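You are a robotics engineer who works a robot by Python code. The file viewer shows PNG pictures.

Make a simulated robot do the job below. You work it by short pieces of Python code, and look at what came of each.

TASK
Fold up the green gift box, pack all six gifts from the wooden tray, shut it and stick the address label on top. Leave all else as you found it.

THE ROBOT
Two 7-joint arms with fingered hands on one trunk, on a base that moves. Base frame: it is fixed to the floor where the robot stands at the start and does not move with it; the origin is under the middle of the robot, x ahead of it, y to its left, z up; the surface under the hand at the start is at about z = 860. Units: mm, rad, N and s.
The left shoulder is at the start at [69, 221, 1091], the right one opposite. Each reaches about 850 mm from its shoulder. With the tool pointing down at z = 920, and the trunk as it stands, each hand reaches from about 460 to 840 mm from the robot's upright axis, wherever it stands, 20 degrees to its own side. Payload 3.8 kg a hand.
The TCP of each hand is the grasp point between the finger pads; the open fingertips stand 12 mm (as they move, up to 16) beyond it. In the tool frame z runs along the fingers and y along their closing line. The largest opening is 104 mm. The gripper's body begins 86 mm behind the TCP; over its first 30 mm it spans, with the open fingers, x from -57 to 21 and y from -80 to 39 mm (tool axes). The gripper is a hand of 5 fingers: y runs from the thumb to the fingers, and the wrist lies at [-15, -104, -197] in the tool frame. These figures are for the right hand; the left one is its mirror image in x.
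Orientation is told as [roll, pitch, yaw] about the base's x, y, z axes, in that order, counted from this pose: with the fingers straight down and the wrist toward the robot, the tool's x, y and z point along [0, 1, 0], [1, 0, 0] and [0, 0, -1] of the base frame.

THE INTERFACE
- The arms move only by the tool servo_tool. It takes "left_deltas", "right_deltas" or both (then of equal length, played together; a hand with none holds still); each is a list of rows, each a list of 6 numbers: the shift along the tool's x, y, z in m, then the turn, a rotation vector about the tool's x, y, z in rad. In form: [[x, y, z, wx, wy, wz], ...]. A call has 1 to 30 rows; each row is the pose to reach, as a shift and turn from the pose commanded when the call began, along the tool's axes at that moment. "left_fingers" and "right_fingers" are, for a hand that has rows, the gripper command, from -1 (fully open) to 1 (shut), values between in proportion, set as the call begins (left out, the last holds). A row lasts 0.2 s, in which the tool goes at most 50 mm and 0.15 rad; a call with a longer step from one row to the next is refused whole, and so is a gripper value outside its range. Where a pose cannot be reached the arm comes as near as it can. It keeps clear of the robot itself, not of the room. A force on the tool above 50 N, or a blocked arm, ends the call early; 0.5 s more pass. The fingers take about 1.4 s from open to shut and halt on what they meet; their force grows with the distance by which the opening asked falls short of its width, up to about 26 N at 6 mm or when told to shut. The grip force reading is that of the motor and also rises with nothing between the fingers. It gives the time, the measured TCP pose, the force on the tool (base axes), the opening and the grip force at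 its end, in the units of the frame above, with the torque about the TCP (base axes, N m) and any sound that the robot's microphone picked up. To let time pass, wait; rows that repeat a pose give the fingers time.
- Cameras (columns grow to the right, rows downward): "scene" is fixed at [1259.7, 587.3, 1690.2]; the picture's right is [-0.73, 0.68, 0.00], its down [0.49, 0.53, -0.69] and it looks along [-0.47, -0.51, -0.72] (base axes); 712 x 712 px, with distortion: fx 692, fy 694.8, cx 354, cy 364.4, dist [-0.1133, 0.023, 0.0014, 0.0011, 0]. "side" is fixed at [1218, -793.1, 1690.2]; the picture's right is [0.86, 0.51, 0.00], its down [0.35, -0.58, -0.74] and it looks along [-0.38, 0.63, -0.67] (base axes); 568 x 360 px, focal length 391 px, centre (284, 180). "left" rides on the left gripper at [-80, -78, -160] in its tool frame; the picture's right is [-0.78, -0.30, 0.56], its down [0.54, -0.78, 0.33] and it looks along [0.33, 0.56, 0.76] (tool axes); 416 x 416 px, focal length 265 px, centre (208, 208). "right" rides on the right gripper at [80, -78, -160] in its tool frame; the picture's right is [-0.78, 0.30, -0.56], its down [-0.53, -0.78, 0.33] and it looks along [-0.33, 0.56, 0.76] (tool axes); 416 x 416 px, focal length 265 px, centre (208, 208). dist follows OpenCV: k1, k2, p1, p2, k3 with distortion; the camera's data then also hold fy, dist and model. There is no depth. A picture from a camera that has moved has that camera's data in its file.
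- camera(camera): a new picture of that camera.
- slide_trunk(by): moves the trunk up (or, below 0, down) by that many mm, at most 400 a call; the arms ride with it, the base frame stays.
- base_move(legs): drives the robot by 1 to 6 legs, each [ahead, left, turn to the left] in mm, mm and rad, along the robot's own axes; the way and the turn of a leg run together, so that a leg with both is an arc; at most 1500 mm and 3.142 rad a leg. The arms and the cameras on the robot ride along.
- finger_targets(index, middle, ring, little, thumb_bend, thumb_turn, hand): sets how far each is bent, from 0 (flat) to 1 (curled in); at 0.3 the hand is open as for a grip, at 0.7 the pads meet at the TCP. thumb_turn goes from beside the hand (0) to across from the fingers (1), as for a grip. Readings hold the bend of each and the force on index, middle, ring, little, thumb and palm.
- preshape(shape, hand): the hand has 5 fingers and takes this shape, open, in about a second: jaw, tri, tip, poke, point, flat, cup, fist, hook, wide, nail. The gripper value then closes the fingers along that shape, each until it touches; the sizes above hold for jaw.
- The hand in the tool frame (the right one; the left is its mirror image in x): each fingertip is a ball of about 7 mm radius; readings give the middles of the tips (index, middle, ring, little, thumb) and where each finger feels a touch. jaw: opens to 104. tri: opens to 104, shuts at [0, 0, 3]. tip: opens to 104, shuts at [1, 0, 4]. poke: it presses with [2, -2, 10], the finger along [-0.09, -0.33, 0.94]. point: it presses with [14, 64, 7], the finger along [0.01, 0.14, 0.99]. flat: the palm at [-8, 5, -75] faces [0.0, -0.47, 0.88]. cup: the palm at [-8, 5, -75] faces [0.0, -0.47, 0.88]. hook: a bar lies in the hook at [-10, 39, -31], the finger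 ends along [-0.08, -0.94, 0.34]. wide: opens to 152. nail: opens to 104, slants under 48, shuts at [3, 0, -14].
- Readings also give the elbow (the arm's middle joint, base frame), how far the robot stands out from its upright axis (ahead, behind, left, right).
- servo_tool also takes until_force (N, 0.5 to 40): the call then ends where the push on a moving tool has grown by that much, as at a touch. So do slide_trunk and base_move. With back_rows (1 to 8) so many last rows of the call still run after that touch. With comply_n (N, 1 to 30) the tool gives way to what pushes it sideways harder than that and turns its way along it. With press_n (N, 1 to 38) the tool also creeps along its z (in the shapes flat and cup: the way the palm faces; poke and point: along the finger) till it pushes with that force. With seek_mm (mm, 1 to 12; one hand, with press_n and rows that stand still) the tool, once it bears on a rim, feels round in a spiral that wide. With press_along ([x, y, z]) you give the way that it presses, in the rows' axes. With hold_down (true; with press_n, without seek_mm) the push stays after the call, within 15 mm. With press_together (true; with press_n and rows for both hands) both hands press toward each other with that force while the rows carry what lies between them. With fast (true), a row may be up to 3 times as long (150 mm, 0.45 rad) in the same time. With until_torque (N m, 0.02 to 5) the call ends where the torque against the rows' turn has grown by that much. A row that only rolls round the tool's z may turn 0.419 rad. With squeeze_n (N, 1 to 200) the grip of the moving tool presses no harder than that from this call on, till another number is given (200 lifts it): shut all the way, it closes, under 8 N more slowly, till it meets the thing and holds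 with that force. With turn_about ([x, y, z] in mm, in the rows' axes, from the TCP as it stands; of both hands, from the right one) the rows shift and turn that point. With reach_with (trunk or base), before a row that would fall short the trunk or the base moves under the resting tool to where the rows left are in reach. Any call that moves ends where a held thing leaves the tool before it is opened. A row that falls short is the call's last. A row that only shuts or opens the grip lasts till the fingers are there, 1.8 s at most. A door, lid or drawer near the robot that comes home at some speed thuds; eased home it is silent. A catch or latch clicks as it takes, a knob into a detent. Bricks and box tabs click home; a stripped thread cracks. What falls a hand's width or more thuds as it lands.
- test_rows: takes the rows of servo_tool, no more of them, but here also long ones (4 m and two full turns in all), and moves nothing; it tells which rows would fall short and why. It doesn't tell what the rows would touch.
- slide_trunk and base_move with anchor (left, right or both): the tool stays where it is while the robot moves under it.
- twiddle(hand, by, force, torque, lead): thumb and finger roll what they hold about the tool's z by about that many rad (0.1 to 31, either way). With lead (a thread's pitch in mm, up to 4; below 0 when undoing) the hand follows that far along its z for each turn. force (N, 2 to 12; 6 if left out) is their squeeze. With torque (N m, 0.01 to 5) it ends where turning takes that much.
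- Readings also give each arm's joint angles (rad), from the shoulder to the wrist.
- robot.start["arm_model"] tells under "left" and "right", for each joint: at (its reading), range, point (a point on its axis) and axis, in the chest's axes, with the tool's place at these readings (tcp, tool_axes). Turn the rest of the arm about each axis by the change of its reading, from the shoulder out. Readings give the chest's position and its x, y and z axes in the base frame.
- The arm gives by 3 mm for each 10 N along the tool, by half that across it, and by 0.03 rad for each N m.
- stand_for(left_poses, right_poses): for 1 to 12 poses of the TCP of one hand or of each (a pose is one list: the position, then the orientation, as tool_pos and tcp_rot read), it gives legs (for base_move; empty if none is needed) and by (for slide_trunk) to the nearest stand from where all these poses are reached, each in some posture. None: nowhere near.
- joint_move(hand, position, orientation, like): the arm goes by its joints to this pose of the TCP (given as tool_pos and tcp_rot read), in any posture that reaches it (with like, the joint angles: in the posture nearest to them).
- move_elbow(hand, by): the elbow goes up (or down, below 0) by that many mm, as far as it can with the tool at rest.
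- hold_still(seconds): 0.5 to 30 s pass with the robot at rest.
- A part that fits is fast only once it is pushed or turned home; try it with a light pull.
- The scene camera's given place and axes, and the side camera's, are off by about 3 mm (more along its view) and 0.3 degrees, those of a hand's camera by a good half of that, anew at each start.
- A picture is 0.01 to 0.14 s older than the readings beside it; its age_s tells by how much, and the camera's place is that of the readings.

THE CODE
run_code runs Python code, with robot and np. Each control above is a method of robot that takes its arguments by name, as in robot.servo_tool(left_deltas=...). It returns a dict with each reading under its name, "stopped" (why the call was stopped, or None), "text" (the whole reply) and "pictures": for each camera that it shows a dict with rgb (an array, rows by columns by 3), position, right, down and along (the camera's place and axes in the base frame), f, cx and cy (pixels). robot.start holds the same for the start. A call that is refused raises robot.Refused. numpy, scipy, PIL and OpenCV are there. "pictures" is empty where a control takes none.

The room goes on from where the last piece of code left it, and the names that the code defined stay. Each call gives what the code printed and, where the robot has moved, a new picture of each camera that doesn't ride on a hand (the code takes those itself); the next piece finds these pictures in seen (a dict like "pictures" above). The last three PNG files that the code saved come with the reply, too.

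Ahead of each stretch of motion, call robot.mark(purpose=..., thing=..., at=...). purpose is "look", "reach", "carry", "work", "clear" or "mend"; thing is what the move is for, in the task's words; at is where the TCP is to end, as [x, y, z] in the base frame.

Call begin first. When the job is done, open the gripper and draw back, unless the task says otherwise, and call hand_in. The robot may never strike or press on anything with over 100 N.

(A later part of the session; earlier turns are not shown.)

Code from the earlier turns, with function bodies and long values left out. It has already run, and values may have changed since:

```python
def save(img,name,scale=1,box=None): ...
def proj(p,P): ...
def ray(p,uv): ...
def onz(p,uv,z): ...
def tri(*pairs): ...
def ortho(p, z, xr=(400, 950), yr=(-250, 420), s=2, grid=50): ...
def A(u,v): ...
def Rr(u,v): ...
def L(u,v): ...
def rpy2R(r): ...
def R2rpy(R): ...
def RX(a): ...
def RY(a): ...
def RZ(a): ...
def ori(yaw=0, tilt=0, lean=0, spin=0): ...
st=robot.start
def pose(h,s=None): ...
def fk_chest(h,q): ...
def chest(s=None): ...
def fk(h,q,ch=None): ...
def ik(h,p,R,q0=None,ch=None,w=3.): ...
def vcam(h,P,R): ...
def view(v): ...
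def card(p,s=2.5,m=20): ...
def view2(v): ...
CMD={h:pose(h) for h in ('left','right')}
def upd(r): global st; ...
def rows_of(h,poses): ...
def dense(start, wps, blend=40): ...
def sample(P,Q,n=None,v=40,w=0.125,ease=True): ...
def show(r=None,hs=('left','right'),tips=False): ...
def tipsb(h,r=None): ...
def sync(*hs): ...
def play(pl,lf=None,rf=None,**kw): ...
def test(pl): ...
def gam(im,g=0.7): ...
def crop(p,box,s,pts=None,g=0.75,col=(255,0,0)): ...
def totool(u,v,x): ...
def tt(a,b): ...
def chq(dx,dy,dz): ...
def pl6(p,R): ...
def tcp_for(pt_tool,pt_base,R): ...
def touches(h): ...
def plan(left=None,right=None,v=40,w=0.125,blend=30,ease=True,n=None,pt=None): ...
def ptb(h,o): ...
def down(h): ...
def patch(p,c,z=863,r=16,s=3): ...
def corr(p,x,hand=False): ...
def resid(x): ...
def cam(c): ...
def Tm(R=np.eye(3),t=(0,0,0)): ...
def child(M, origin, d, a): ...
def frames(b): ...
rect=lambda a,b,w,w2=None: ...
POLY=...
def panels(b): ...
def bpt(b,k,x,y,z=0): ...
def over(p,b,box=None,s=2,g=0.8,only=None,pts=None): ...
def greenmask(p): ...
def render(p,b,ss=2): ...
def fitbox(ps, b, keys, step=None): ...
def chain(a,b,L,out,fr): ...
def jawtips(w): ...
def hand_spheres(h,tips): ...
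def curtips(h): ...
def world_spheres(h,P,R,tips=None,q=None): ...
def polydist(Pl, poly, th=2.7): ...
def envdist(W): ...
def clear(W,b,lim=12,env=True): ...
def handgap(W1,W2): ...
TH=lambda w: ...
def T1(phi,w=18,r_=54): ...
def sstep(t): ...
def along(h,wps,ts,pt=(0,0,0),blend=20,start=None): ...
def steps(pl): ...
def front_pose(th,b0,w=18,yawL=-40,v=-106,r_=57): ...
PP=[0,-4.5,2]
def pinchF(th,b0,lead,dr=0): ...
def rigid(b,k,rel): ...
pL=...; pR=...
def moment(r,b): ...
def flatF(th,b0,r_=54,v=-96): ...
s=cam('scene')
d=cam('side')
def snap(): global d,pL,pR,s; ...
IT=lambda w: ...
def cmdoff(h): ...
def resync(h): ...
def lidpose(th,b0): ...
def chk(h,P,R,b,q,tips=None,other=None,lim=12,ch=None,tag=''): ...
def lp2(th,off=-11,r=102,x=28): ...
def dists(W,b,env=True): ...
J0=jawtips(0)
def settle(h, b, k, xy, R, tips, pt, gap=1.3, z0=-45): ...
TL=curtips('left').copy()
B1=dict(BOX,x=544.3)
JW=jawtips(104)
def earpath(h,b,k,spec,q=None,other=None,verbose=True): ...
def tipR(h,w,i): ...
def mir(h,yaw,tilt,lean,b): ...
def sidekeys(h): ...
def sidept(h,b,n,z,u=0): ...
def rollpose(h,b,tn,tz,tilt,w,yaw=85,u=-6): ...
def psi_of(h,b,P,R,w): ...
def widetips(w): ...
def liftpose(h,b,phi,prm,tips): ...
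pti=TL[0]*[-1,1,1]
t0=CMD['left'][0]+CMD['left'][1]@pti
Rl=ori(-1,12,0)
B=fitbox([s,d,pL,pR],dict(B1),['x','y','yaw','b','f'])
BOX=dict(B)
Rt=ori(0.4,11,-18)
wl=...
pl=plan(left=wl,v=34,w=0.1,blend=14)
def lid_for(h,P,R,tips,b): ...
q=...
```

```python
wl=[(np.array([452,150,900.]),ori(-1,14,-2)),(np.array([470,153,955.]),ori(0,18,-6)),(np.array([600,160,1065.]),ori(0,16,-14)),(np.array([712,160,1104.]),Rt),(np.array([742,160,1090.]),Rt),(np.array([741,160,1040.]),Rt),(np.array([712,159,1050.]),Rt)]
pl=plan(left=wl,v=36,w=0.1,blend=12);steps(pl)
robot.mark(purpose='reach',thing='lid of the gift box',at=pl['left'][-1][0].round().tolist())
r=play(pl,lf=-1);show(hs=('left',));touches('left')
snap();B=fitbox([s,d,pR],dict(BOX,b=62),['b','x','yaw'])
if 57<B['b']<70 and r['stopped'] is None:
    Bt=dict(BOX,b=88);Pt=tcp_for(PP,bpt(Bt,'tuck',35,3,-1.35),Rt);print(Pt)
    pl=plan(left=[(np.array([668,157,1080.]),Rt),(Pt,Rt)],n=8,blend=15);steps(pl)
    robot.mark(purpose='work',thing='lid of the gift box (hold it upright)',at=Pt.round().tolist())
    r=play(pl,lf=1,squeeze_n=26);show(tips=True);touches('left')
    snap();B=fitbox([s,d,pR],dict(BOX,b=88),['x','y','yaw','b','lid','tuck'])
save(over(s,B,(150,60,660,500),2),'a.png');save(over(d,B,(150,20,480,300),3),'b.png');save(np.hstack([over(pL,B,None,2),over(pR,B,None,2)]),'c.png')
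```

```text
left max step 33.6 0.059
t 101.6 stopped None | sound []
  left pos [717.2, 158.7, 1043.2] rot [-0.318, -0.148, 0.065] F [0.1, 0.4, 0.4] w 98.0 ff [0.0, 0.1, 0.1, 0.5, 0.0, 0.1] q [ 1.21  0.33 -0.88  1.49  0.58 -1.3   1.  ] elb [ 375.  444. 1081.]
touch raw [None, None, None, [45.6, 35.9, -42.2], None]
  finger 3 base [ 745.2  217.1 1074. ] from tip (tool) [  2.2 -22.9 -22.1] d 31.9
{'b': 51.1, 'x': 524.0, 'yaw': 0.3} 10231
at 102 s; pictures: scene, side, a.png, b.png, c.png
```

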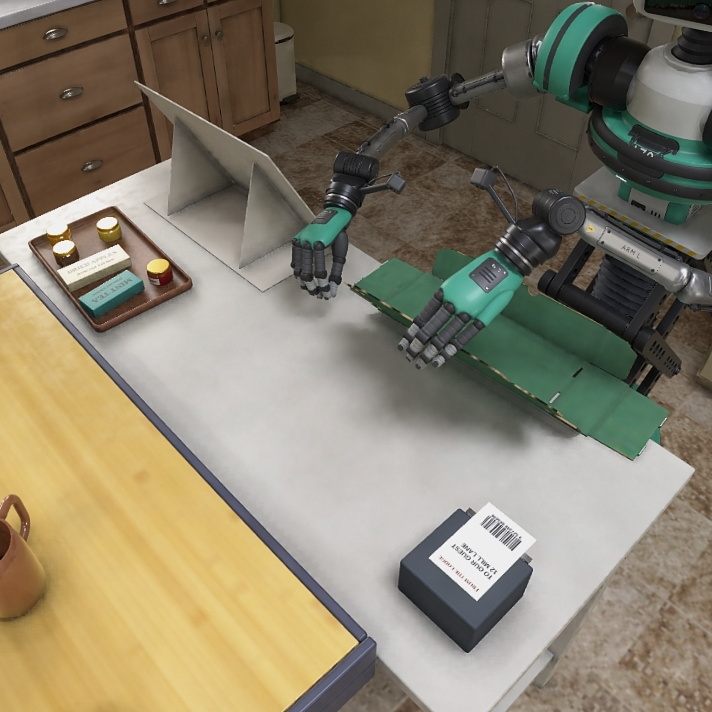

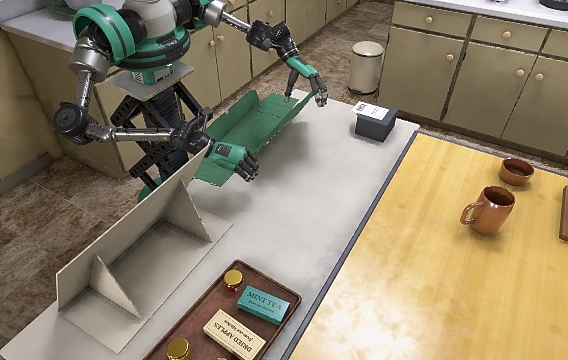

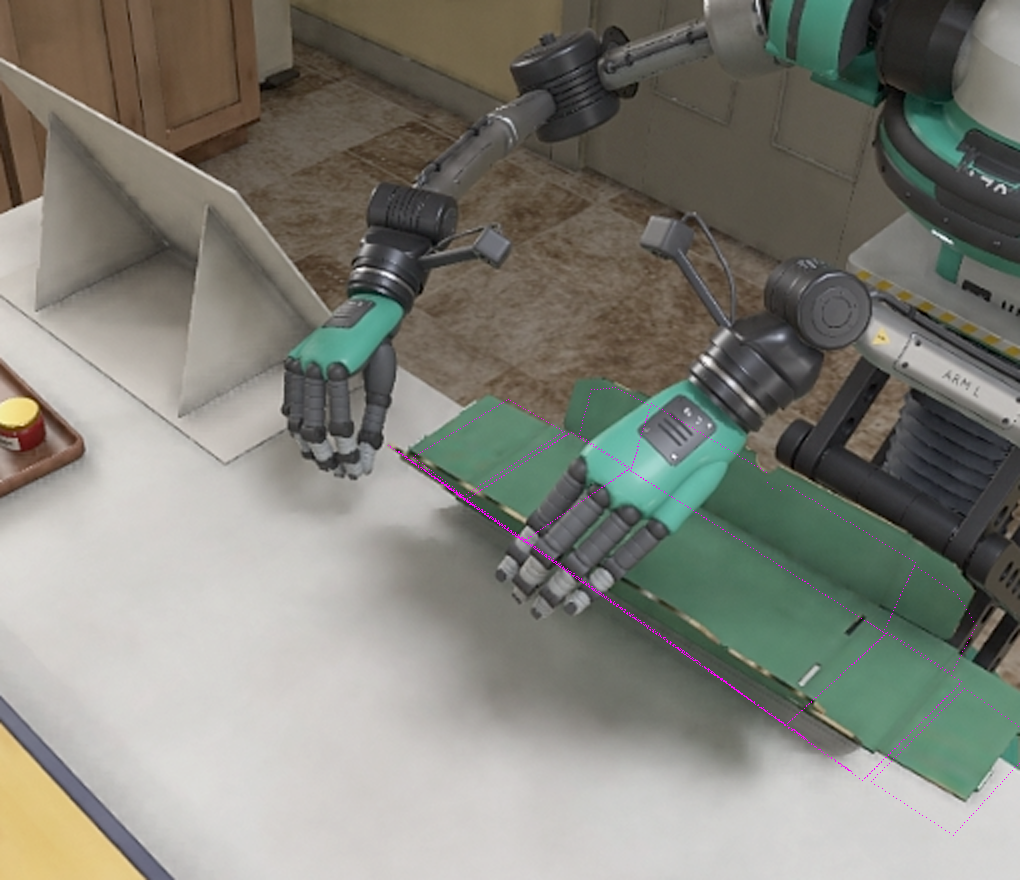

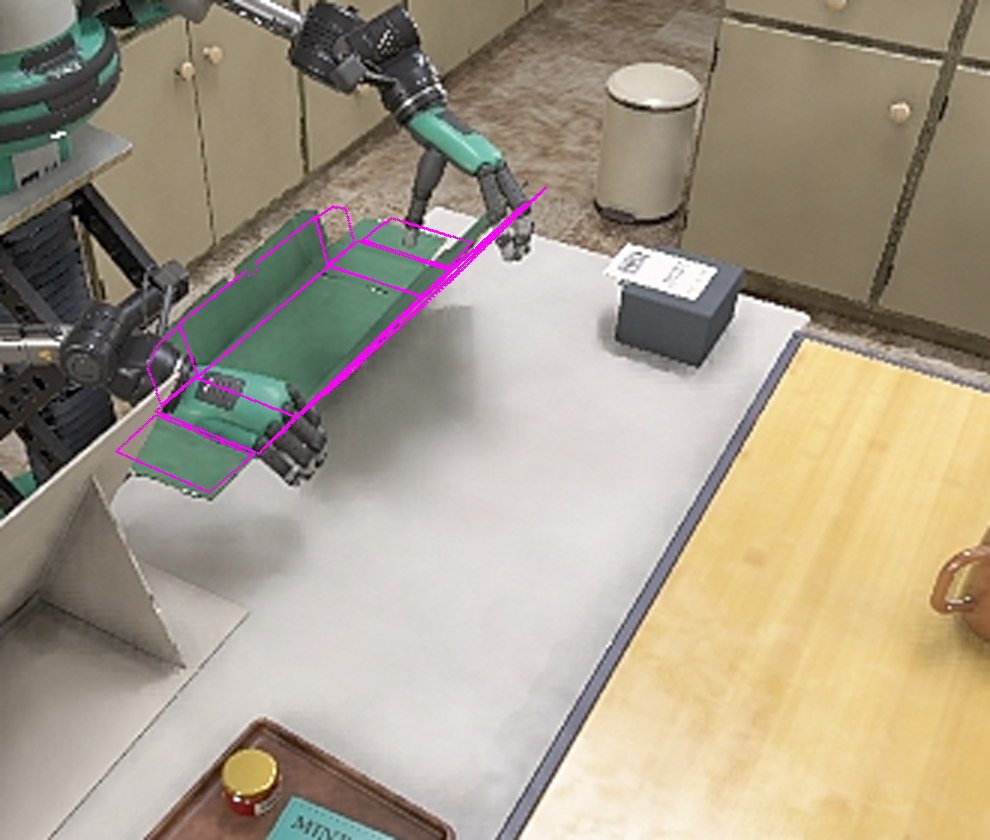

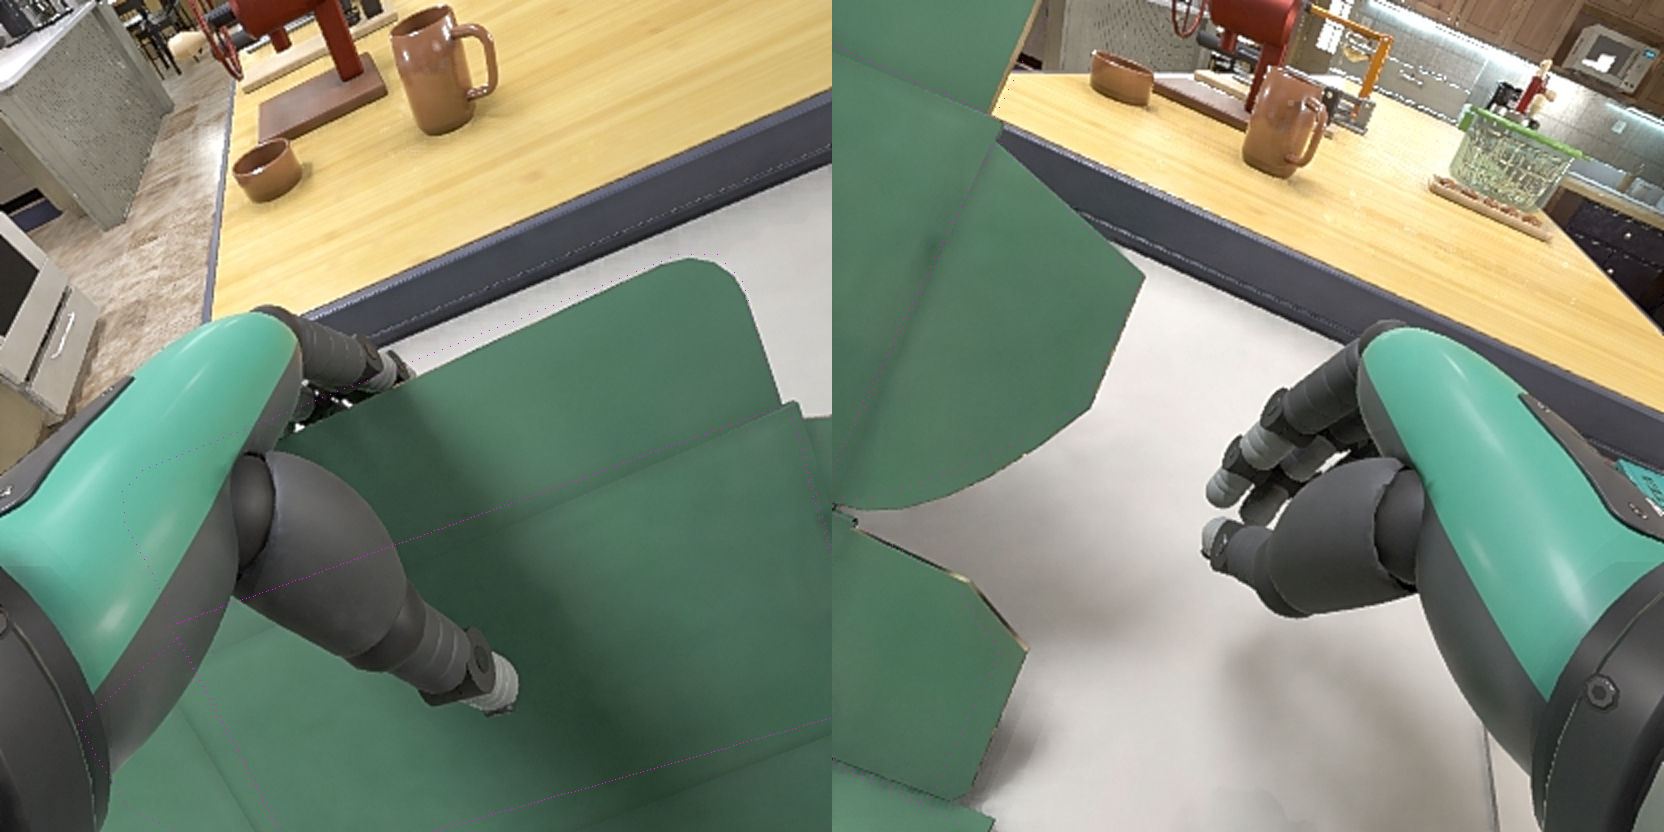

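```python
B=fitbox([s,d,pL,pR],dict(BOX,x=512,y=155,yaw=6,b=53),['x','y','yaw','b','f'])
B=fitbox([s,d,pL,pR],B,['x','y','yaw','b','f','pitch','lid'])
save(over(s,B,(150,60,712,520),2),'a.png');save(over(d,B,(150,20,480,300),3),'b.png');save(np.hstack([over(pL,B,None,2),over(pR,B,None,2)]),'c.png');show(tips=True)
```

```text
{'x': 513.9, 'y': 137.5, 'yaw': 4.3, 'b': 51.6, 'f': 73.0} 5641
{'x': 513.6, 'y': 137.8, 'yaw': 4.4, 'b': 52.2, 'f': 73.9, 'pitch': 0.4, 'lid': -0.1} 5729
t 101.6 stopped None | sound []
  left pos [717.2, 158.7, 1043.2] rot [-0.318, -0.148, 0.065] F [0.1, 0.4, 0.4] w 98.0 ff [0.0, 0.1, 0.1, 0.5, 0.0, 0.1] q [ 1.21  0.33 -0.88  1.49  0.58 -1.3   1.  ] elb [ 375.  444. 1081.]
    bend [0.3, 0.3, 0.3, 0.29, 0.34, 0.97] tips(base) [[774.9, 155.8, 1050.8], [775.5, 171.5, 1045.1], [776.4, 189.3, 1043.7], [771.3, 209.8, 1057.3], [658.9, 154.5, 1033.0]]
  right pos [689.9, -98.8, 935.8] rot [0.374, -0.365, 0.071] F [0.7, -0.3, 0.3] w 1.9 ff [0.0, 0.0, 0.0, 0.0, 0.0, 0.1] q [ 0.65  0.96 -0.59  1.66  1.08 -0.6   0.39] elb [ 227. -302. 1051.]
    bend [0.69, 0.69, 0.69, 0.69, 0.69, 1.0] tips(base) [[697.7, -91.2, 937.5], [700.5, -106.9, 931.4], [704.1, -123.3, 929.6], [704.6, -143.2, 935.1], [682.2, -97.8, 929.6]]
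at 102 s; pictures: a.png, b.png, c.png
```

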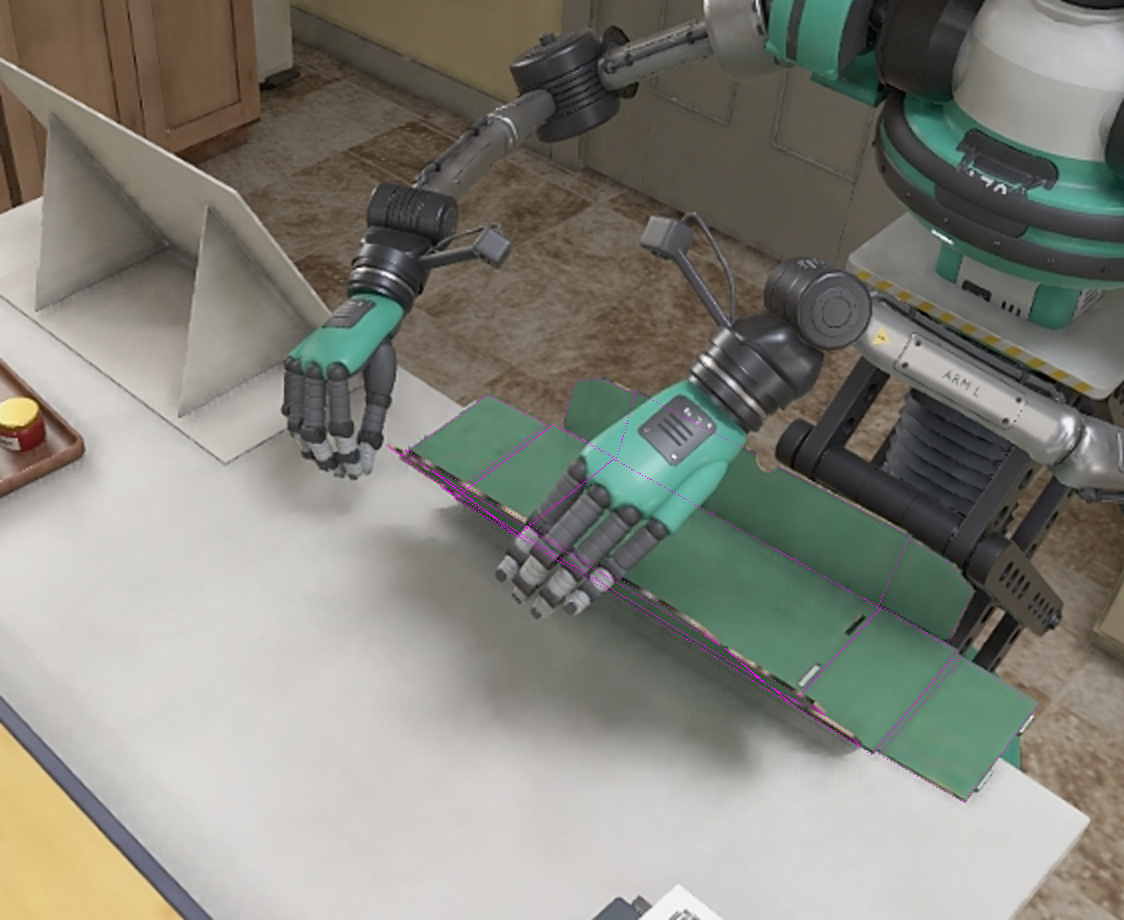

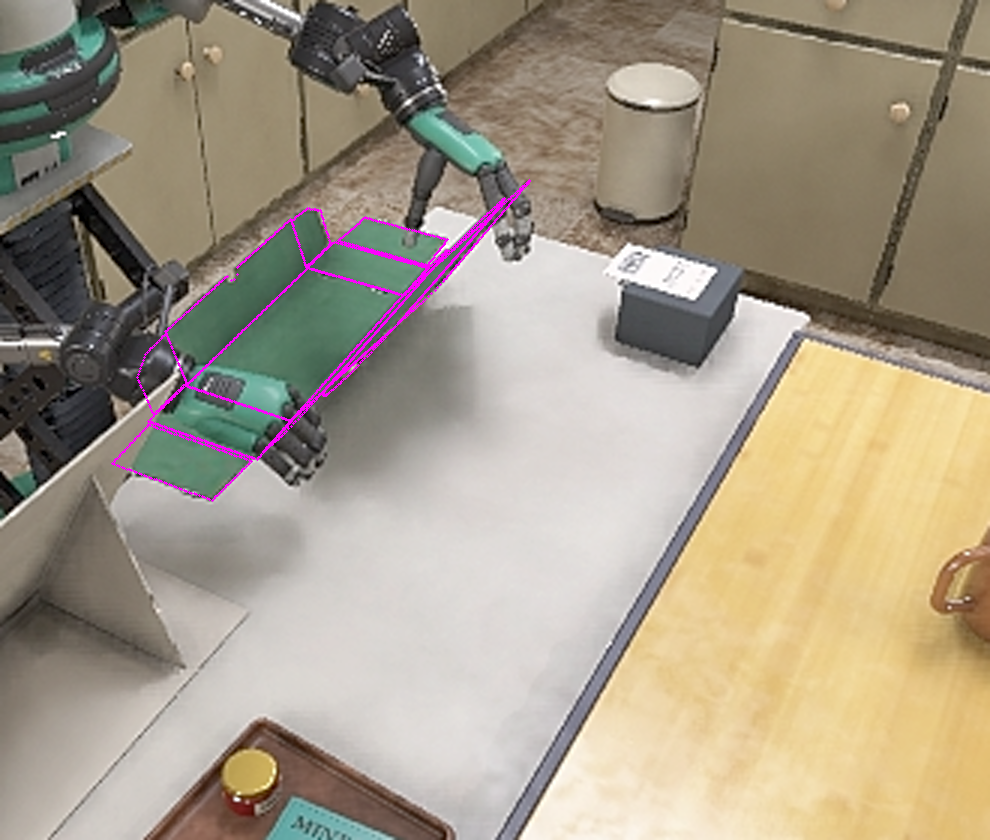

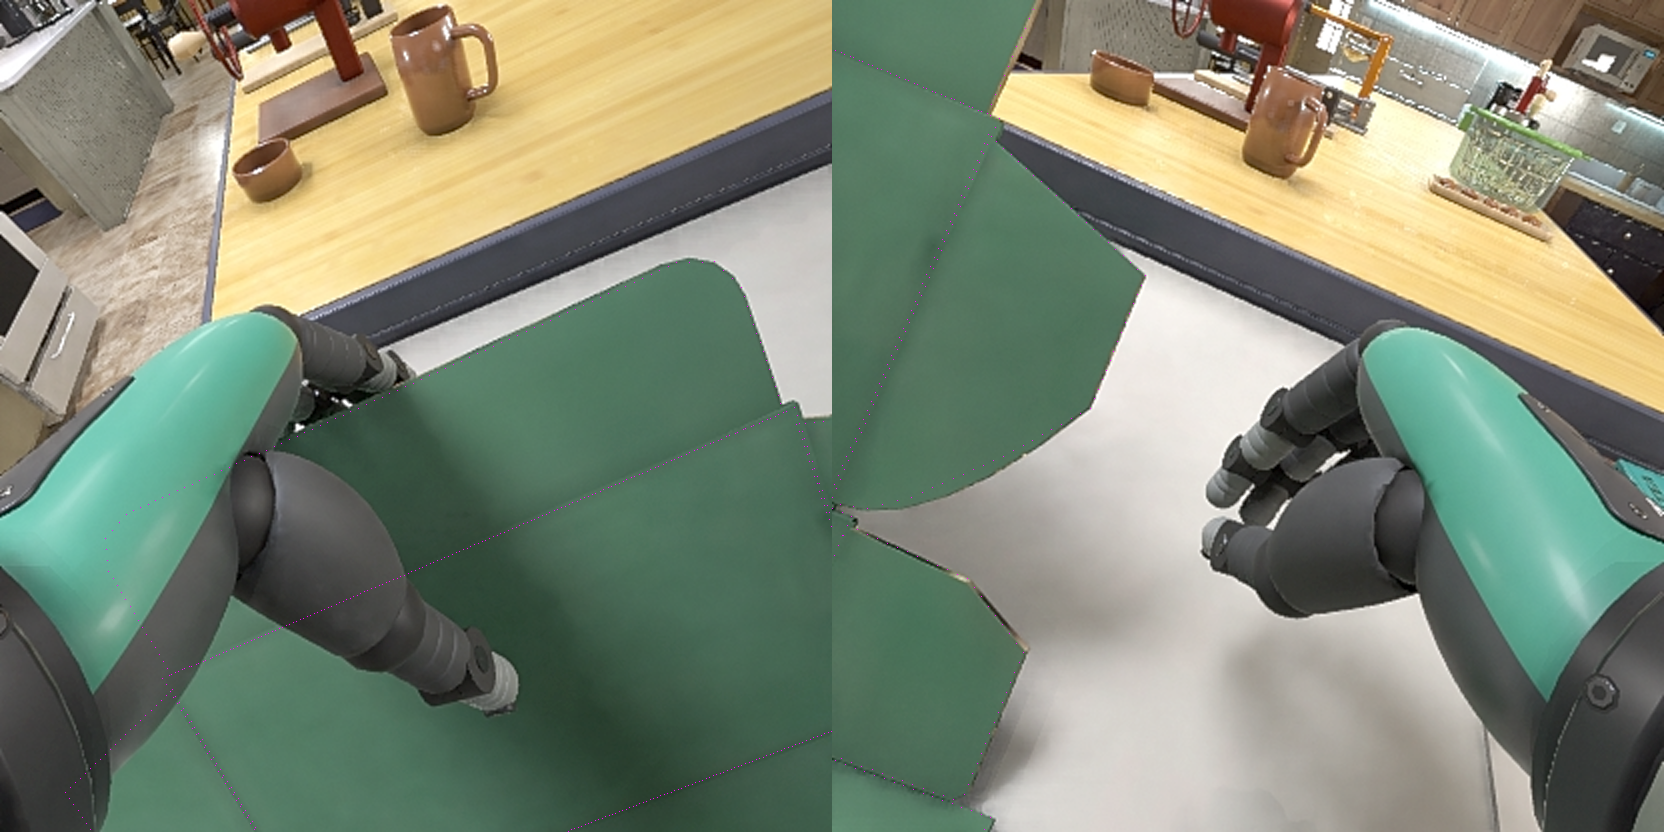

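```python
BOX=dict(B,x=513.7,y=137.7,yaw=4.4,b=52,f=76,pitch=0,lid=0)
Rh=ori(14,14,12);tz=(J0@Rh.T)[:,2].min();Ph=np.array([538,30,870.3-tz]);print(Ph,(J0@Rh.T).round(1).tolist())
wr=[(np.array([610,-100,930.]),ori(12,20,18)),(np.array([548,-70,915.]),ori(13,16,15)),(Ph+[0,-6,22],Rh),(Ph+[0,0,6],Rh),(Ph+[0,0,-6],Rh)]
pl=plan(right=wr,v=32,w=0.1,blend=14);steps(pl)
WL=world_spheres('left',*pose('left'),q=np.array(st['left_joint angles']));q=np.array(st['right_joint angles'])
for P,R in pl['right']:q=chk('right',P,R,BOX,q,J0,WL,lim=15)
Bt=dict(BOX,b=88);Rt=ori(4.4,11,-16);Pt=tcp_for(PP,bpt(Bt,'tuck',35,3,-1.35),Rt);print(Pt)
WR=world_spheres('right',Ph,Rh,J0,q);print(clear(WR,Bt,20))
p2=plan(left=[(np.array([690,157,1066.]),ori(2,11,-17)),(np.array([648,152,1088.]),ori(3.5,11,-16)),(Pt,Rt)],n=7,blend=15);steps(p2)
q=np.array(st['left_joint angles'])
for i,(P,R) in enumerate(p2['left']):
    tp=jawtips(max(2,104-15*(i+1)));c,dep=lid_for('left',P,R,tp,BOX);q=chk('left',P,R,c,q,tp,WR,lim=8,tag=f"{i} b={c['b']} {dep}")
```

```text
[538.   30.  875.2] [[6.0, 8.0, -0.9], [10.1, -8.0, -4.9], [14.0, -24.1, -3.7], [17.2, -41.1, 5.0], [-7.1, -0.7, -4.7]]
right max step 29.1 0.038
 [677. -98. 934.] ik 0.0 0.0 m 0.78 [ 0.62  0.99 -0.58  1.71  1.07 -0.59  0.41] gap 225 | 
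 [652. -99. 933.] ik 0.0 0.0 m 0.68 [ 0.55  1.07 -0.55  1.81  1.04 -0.58  0.49] gap 232 | 
 [ 623. -100.  931.] ik 0.0 0.0 m 0.57 [ 0.45  1.16 -0.51  1.92  0.99 -0.55  0.58] gap 243 | 
 [596. -93. 927.] ik 0.0 0.0 m 0.46 [ 0.36  1.24 -0.48  2.02  0.92 -0.55  0.68] gap 246 | 
 [570. -81. 920.] ik 0.0 0.0 m 0.37 [ 0.29  1.28 -0.46  2.11  0.84 -0.57  0.77] gap 239 | 
 [548. -64. 914.] ik 0.0 0.0 m 0.29 [ 0.24  1.29 -0.45  2.19  0.75 -0.62  0.84] gap 229 | 
 [544. -35. 908.] ik 0.0 0.0 m 0.27 [ 0.29  1.18 -0.49  2.22  0.66 -0.73  0.85] gap 205 | 
 [541.  -7. 903.] ik 0.0 0.0 m 0.25 [ 0.34  1.07 -0.55  2.23  0.57 -0.84  0.86] gap 182 | 
 [538.  21. 896.] ik 0.0 0.0 m 0.25 [ 0.37  0.96 -0.61  2.23  0.49 -0.92  0.86] gap 163 | 
 [538.  30. 878.] ik 0.0 0.0 m 0.28 [ 0.36  0.92 -0.64  2.2   0.43 -0.91  0.86] gap 162 | thumb-base:3 mid-base:4 ring-base:5 mid-table:6 ring-or:6 thumb-table:6 ring-table:7 idx-base:8 idx-table:10
 [538.  30. 869.] ik 0.0 0.0 m 0.3 [ 0.35  0.91 -0.65  2.19  0.41 -0.89  0.86] gap 166 | thumb-base:-6 mid-base:-5 ring-base:-4 thumb-table:-3 mid-table:-2 idx-base:-1 ring-or:-1 ring-table:-1 idx-table:2
[ 596.39  147.85 1104.52]
thumb-base:0 mid-base:1 ring-base:2 ring-or:3 thumb-table:3 mid-table:4 idx-base:5 ring-table:5 idx-table:8
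left max step 24.4 0.022
0 b=54.5 [ 6. 10.  9.  0. 81.] [ 703.  158. 1056.] ik 0.0 0.0 m 0.64 [ 1.21  0.35 -0.88  1.58  0.54 -1.34  1.04] gap 163 | idx-tuck:2 lit-tuck:3
1 b=60.5 [13. 17. 17.  9. 71.] [ 686.  156. 1068.] ik 0.0 0.0 m 0.56 [ 1.21  0.36 -0.88  1.65  0.53 -1.42  1.08] gap 163 | lit-tuck:2 idx-tuck:4
2 b=66.5 [19. 24. 24. 17. 61.] [ 665.  154. 1079.] ik 0.0 0.0 m 0.48 [ 1.22  0.37 -0.88  1.73  0.52 -1.5   1.13] gap 162 | lit-tuck:1 idx-tuck:3
3 b=72.5 [23. 28. 28. 21. 52.] [ 643.  152. 1089.] ik 0.0 0.0 m 0.4 [ 1.22  0.37 -0.88  1.81  0.52 -1.57  1.17] gap 162 | lit-tuck:2 idx-tuck:3
4 b=78.5 [26. 31. 31. 24. 43.] [ 620.  150. 1097.] ik 0.0 0.0 m 0.33 [ 1.22  0.38 -0.88  1.89  0.52 -1.64  1.21] gap 163 | idx-tuck:1 lit-tuck:1 mid-tuck:3 ring-tuck:3
5 b=84.5 [27. 32. 32. 25. 36.] [ 603.  148. 1102.] ik 0.0 0.0 m 0.28 [ 1.22  0.38 -0.87  1.95  0.52 -1.69  1.23] gap 165 | idx-tuck:3 lit-tuck:3 mid-tuck:3 ring-tuck:4
6 b=97.0 [33. 38. 38. 30. 34.] [ 596.  148. 1105.] ik 0.0 0.0 m 0.26 [ 1.22  0.38 -0.87  1.97  0.52 -1.71  1.25] gap 168 | thumb-tuck:3
at 102 s; pictures: none, as the robot has not moved
```

```python
pl=plan(right=wr,v=30,w=0.1,blend=12);steps(pl)
robot.mark(purpose='mend',thing='floor of the gift box (hold it down)',at=pl['right'][-1][0].round().tolist())
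r=play(pl);show(hs=('right',))
if r['stopped'] is None and r['right_ft_force'][2]>6:
    p2=plan(left=[(np.array([690,157,1066.]),ori(2,11,-17)),(np.array([648,152,1088.]),ori(3.5,11,-16)),(Pt,Rt)],n=6,blend=15);steps(p2)
    robot.mark(purpose='work',thing='lid of the gift box (hold it upright)',at=Pt.round().tolist())
    r=play(p2,lf=1,squeeze_n=26);show(tips=True);touches('left')
snap();B=fitbox([s,d,pL,pR],dict(BOX,b=88),['x','y','yaw','b','lid','tuck'])
save(over(s,B,(150,60,712,520),2),'a.png');save(over(d,B,(150,20,480,300),3),'b.png');save(np.hstack([over(pL,B,None,2),over(pR,B,None,2)]),'c.png')
```

```text
right max step 29.2 0.038
t 104.3 stopped None | sound []
  right pos [535.8, 29.5, 876.5] rot [0.215, -0.245, 0.194] F [-3.8, -2.1, 10.3] w 2.5 ff [0.0, 0.5, 0.0, 0.1, 9.9, 0.0] q [ 0.34  0.91 -0.63  2.2   0.41 -0.91  0.85] elb [ 175. -288. 1007.]
left max step 30.0 0.024
t 106.8 stopped None | sound []
  left pos [603.4, 147.7, 1102.1] rot [-0.283, -0.152, 0.126] F [0.1, 0.0, -0.6] w 57.5 ff [0.0, 0.5, 0.0, 0.1, 0.1, 0.0] q [ 1.23  0.37 -0.86  1.92  0.56 -1.7   1.22] elb [ 371.  459. 1086.]
    bend [0.35, 0.55, 0.55, 0.3, 0.49, 1.0] tips(base) [[657.1, 147.8, 1108.1], [628.2, 160.1, 1099.3], [626.9, 176.8, 1098.5], [653.2, 200.1, 1116.7], [573.5, 143.1, 1095.5]]
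  right pos [537.4, 31.6, 876.5] rot [0.215, -0.247, 0.194] F [0.6, -0.1, 12.2] w 2.0 ff [0.0, 0.1, 0.0, 0.0, 11.7, 0.1] q [ 0.34  0.9  -0.63  2.2   0.42 -0.91  0.85] elb [ 178. -286. 1007.]
    bend [0.69, 0.69, 0.69, 0.69, 0.69, 1.0] tips(base) [[544.7, 39.9, 876.1], [548.2, 23.6, 872.4], [552.9, 7.4, 872.9], [555.6, -11.2, 881.4], [530.8, 31.0, 871.6]]
touch raw [None, [11.5, 20.4, 1.5], None, None, None]
  finger 1 base [ 622.8  160.9 1100.6] from tip (tool) [ 0.8 -5.  -2.4] d 5.6
{'x': 507.0, 'y': 136.5, 'yaw': 4.6, 'b': 79.6, 'lid': -0.5, 'tuck': 4.1} 6805
at 109 s; pictures: scene, side, a.png, b.png, c.png
```

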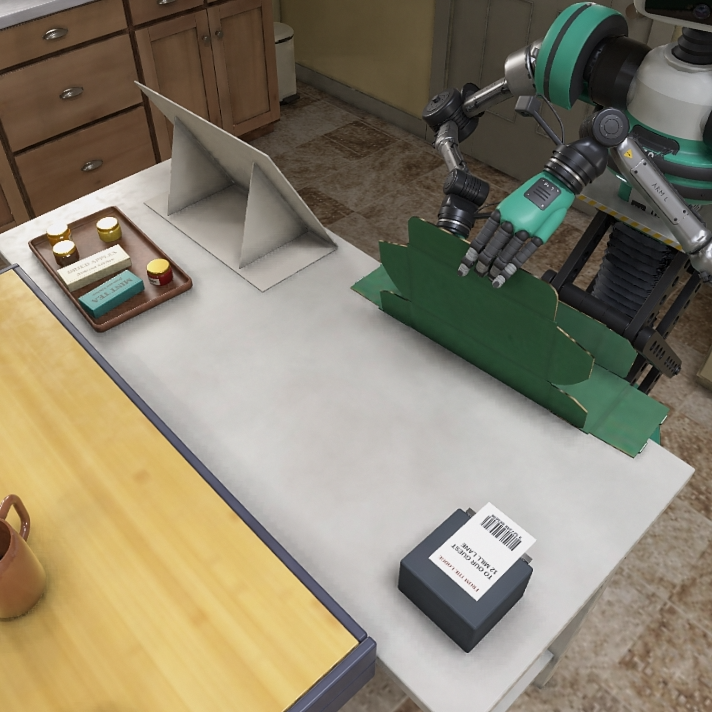

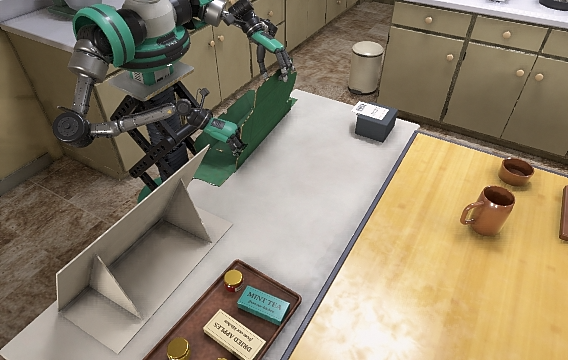

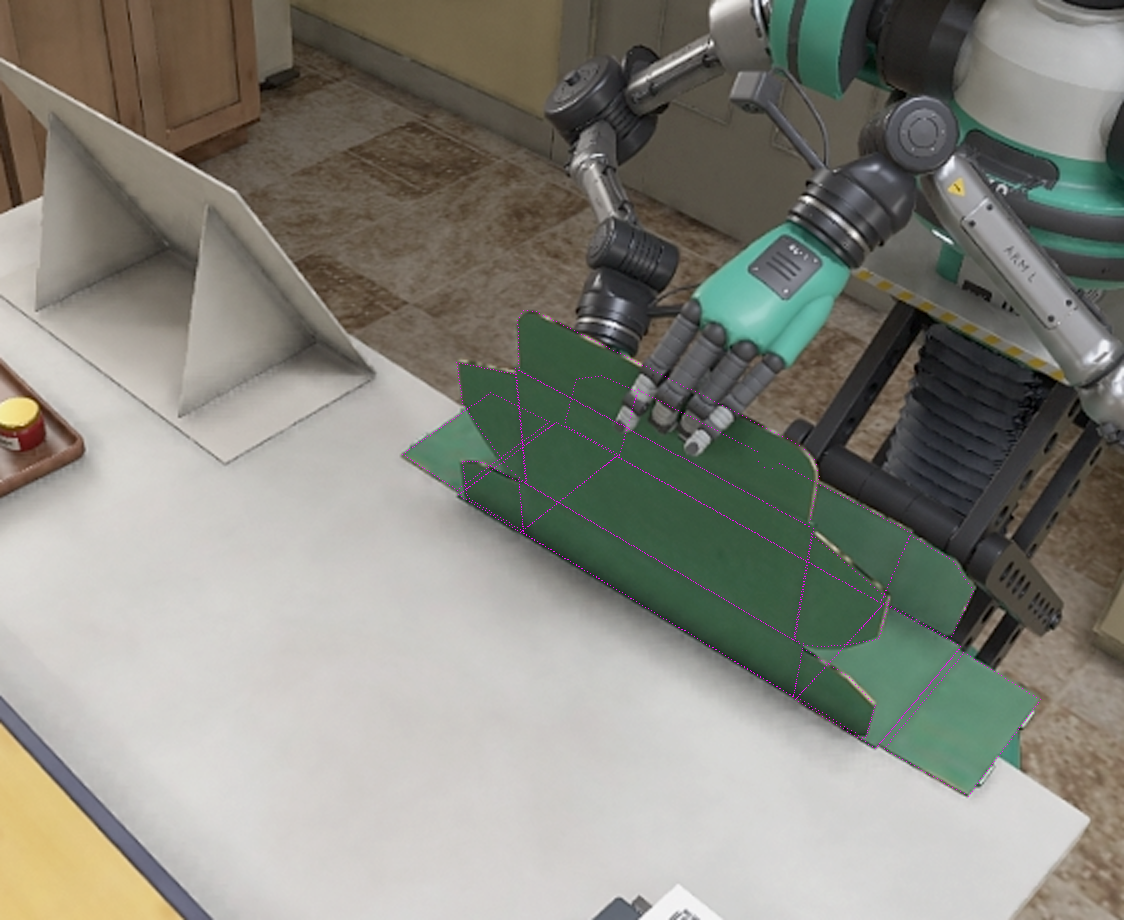

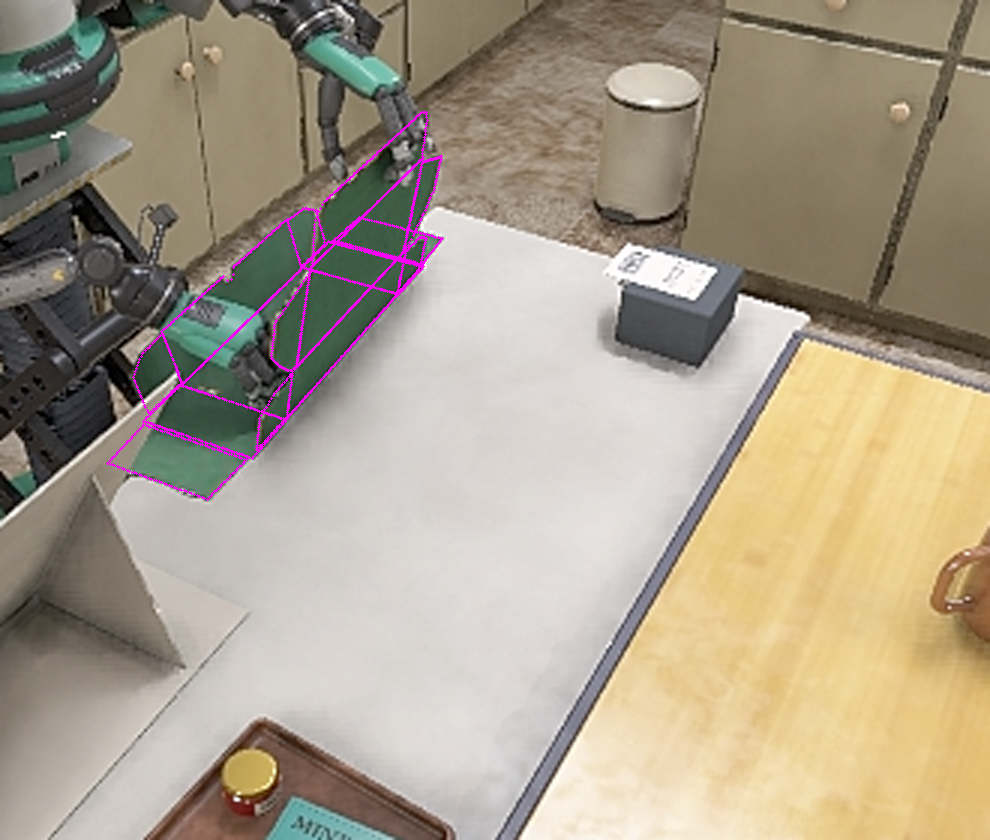

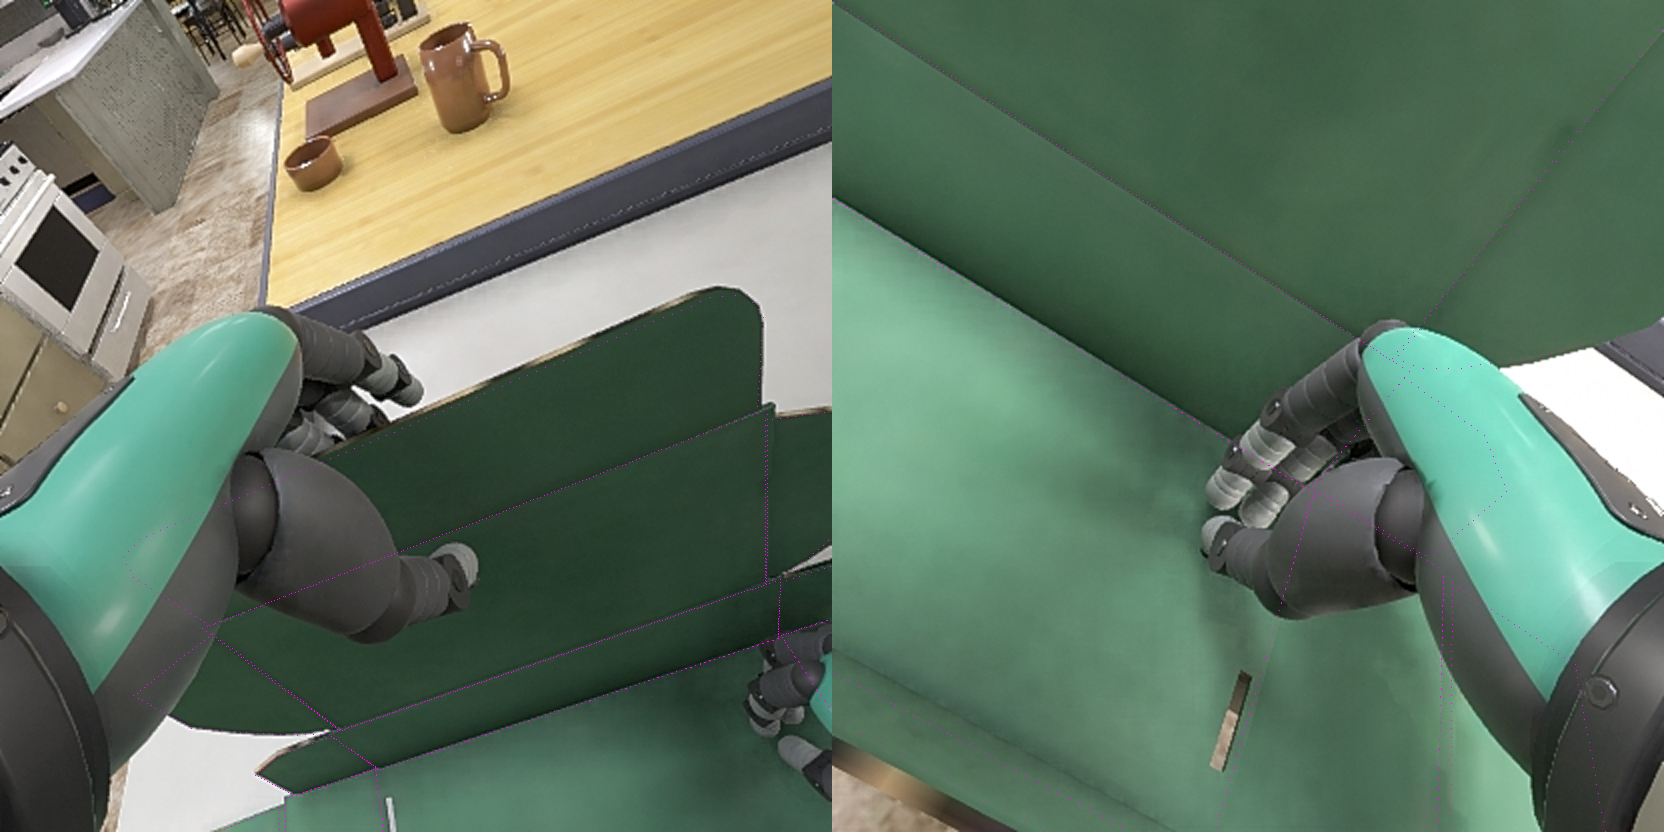

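```python
r=robot.camera(camera='left');print([k for k in r.keys()]);upd(r);show(tips=True);touches('left')
snap();B=fitbox([s,d,pL,pR],dict(B,b=84),['x','y','yaw','b','lid','tuck'])
save(over(s,B,(150,60,712,520),2),'a.png');save(np.hstack([over(pL,B,None,2),over(pR,B,None,2)]),'c.png')
```

```text
['stopped', 'text', 'taken', 'pictures']
t 106.8 stopped None | sound []
  left pos [603.4, 147.7, 1102.1] rot [-0.283, -0.152, 0.126] F [0.1, 0.0, -0.6] w 57.5 ff [0.0, 0.5, 0.0, 0.1, 0.1, 0.0] q [ 1.23  0.37 -0.86  1.92  0.56 -1.7   1.22] elb [ 371.  459. 1086.]
    bend [0.35, 0.55, 0.55, 0.3, 0.49, 1.0] tips(base) [[657.1, 147.8, 1108.1], [628.2, 160.1, 1099.3], [626.9, 176.8, 1098.5], [653.2, 200.1, 1116.7], [573.5, 143.1, 1095.5]]
  right pos [537.4, 31.6, 876.5] rot [0.215, -0.247, 0.194] F [0.6, -0.1, 12.2] w 2.0 ff [0.0, 0.1, 0.0, 0.0, 11.7, 0.1] q [ 0.34  0.9  -0.63  2.2   0.42 -0.91  0.85] elb [ 178. -286. 1007.]
    bend [0.69, 0.69, 0.69, 0.69, 0.69, 1.0] tips(base) [[544.7, 39.9, 876.1], [548.2, 23.6, 872.4], [552.9, 7.4, 872.9], [555.6, -11.2, 881.4], [530.8, 31.0, 871.6]]
touch raw [None, [11.5, 20.4, 1.5], None, None, None]
  finger 1 base [ 622.8  160.9 1100.6] from tip (tool) [ 0.8 -5.  -2.4] d 5.6
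{'x': 505.9, 'y': 136.3, 'yaw': 4.5, 'b': 79.3, 'lid': 0.4, 'tuck': 1.4} 6971
at 110 s; pictures: a.png, c.png
```

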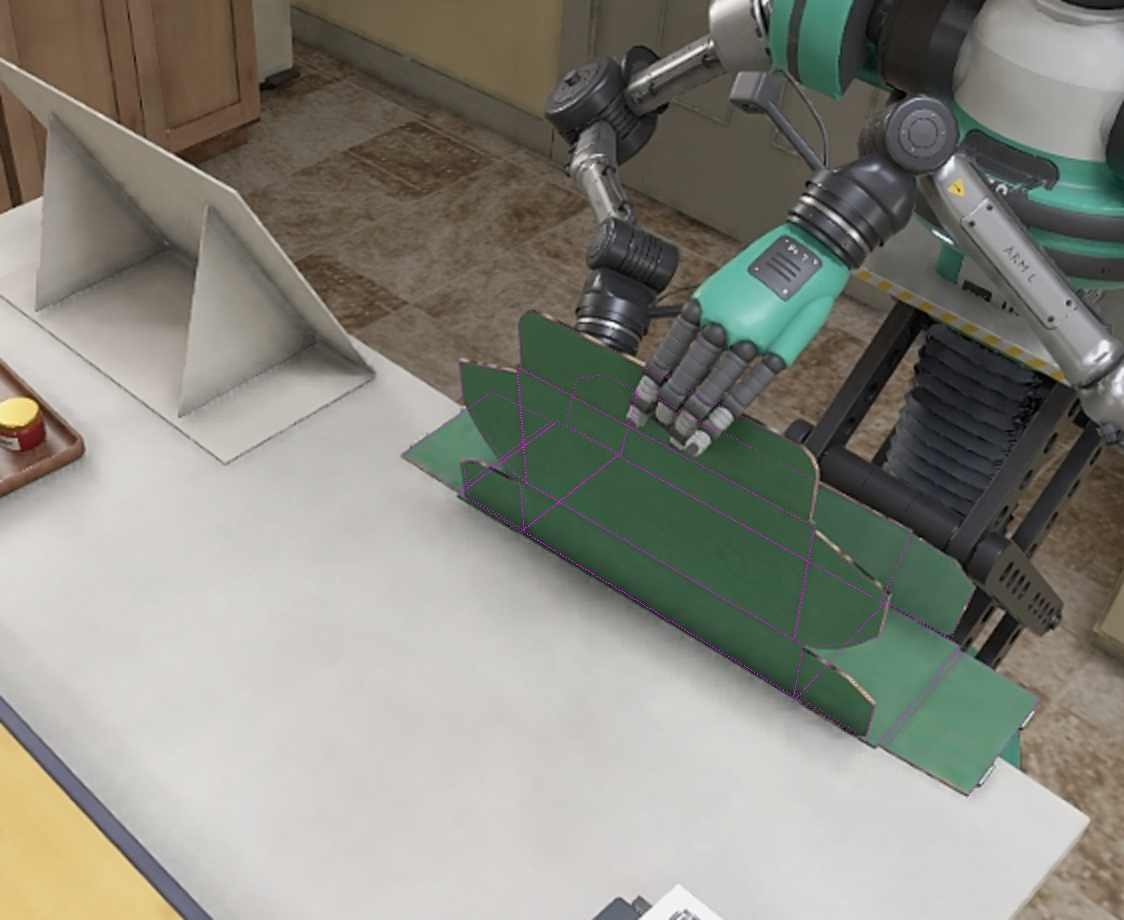

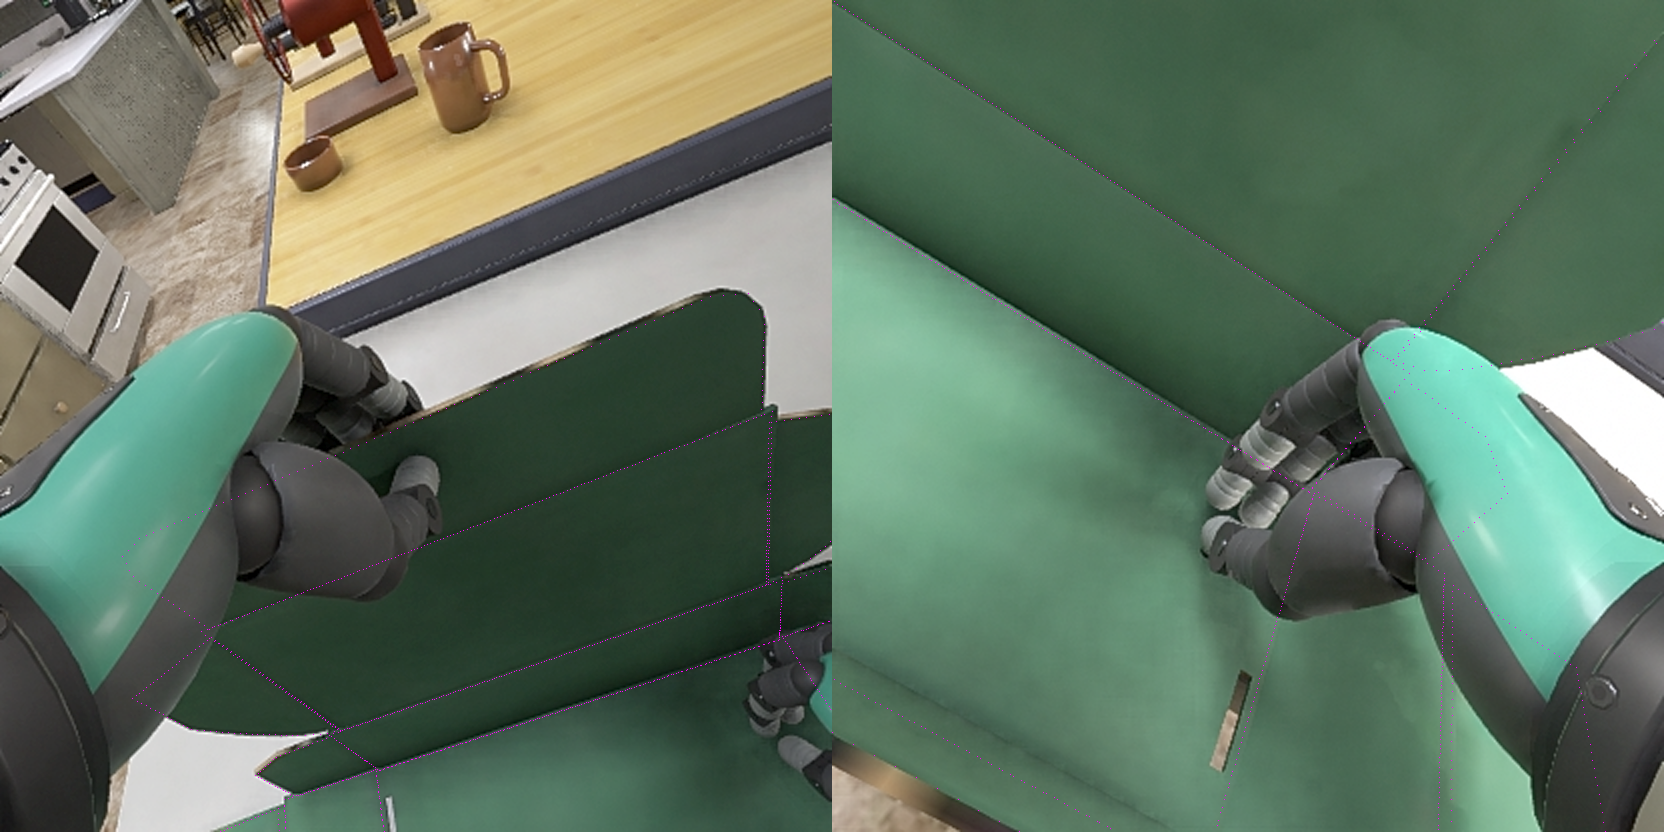

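```python
BOX=dict(B,lid=0,tuck=0,b=79.7)
p0=bpt(BOX,'tuck',36,20,-1.35);p1=bpt(dict(BOX,b=88.5),'tuck',36,20,-1.35);print(p0,p1)
P,R=CMD['left'];pl=plan(left=[(P+(p1-p0),R)],n=5);pl['left']+=pl['left'][-1:]*2
robot.mark(purpose='work',thing='lid of the gift box (hold it upright)',at=pl['left'][-1][0].round().tolist())
r=play(pl,press_n=13,press_along=down('left'));show(tips=True);touches('left')
snap();B=fitbox([s,d,pL,pR],dict(BOX,b=88),['x','y','yaw','b','lid','tuck'])
save(over(s,B,(150,60,712,520),2),'a.png');save(np.hstack([over(pL,B,None,2),over(pR,B,None,2)]),'c.png')
```

```text
[ 617.72  165.16 1098.89] [ 581.23  162.29 1102.88]
t 112.3 stopped None | sound []
  left pos [568.2, 145.1, 1103.9] rot [-0.287, -0.176, 0.116] F [2.1, 0.7, 13.3] w 13.4 ff [5.7, 16.1, 3.0, 0.0, 25.5, 0.0] q [ 1.19  0.39 -0.87  2.06  0.53 -1.77  1.28] elb [ 364.  463. 1081.]
    bend [0.57, 0.58, 0.58, 0.32, 0.78, 1.0] tips(base) [[594.0, 142.1, 1106.5], [590.1, 156.5, 1098.4], [589.9, 174.6, 1100.5], [615.7, 198.2, 1119.4], [581.7, 145.4, 1110.9]]
  right pos [537.4, 31.7, 876.0] rot [0.214, -0.249, 0.195] F [1.5, -0.7, 8.7] w 3.9 ff [0.0, 0.0, 0.0, 0.0, 9.2, 0.1] q [ 0.34  0.9  -0.63  2.2   0.41 -0.91  0.85] elb [ 178. -286. 1007.]
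    bend [0.69, 0.69, 0.69, 0.69, 0.67, 1.0] tips(base) [[544.7, 40.0, 875.6], [548.2, 23.7, 872.0], [553.0, 7.5, 872.5], [555.6, -11.1, 881.0], [529.7, 30.7, 872.2]]
touch raw [[-5.4, 19.6, 2.0], [10.5, 17.7, 4.2], [26.8, 19.4, -2.3], None, [-3.4, 18.8, -3.0]]
  finger 0 base [ 588.1  141.6 1106.9] from tip (tool) [-0.2 -5.7 -1.5] d 5.9
  finger 1 base [ 585.7  156.1 1100.1] from tip (tool) [-0.6 -4.  -2.4] d 4.7
  finger 2 base [ 585.1  173.6 1102. ] from tip (tool) [-1.1 -4.6 -2.1] d 5.2
  finger 4 base [ 586.2  144.8 1111. ] from tip (tool) [-0.9  4.3  1. ] d 4.5
{'x': 505.1, 'y': 136.4, 'yaw': 4.3, 'b': 88.6, 'lid': -1.0, 'tuck': -7.2} 5898
at 112 s; pictures: scene, side, a.png, c.png
```

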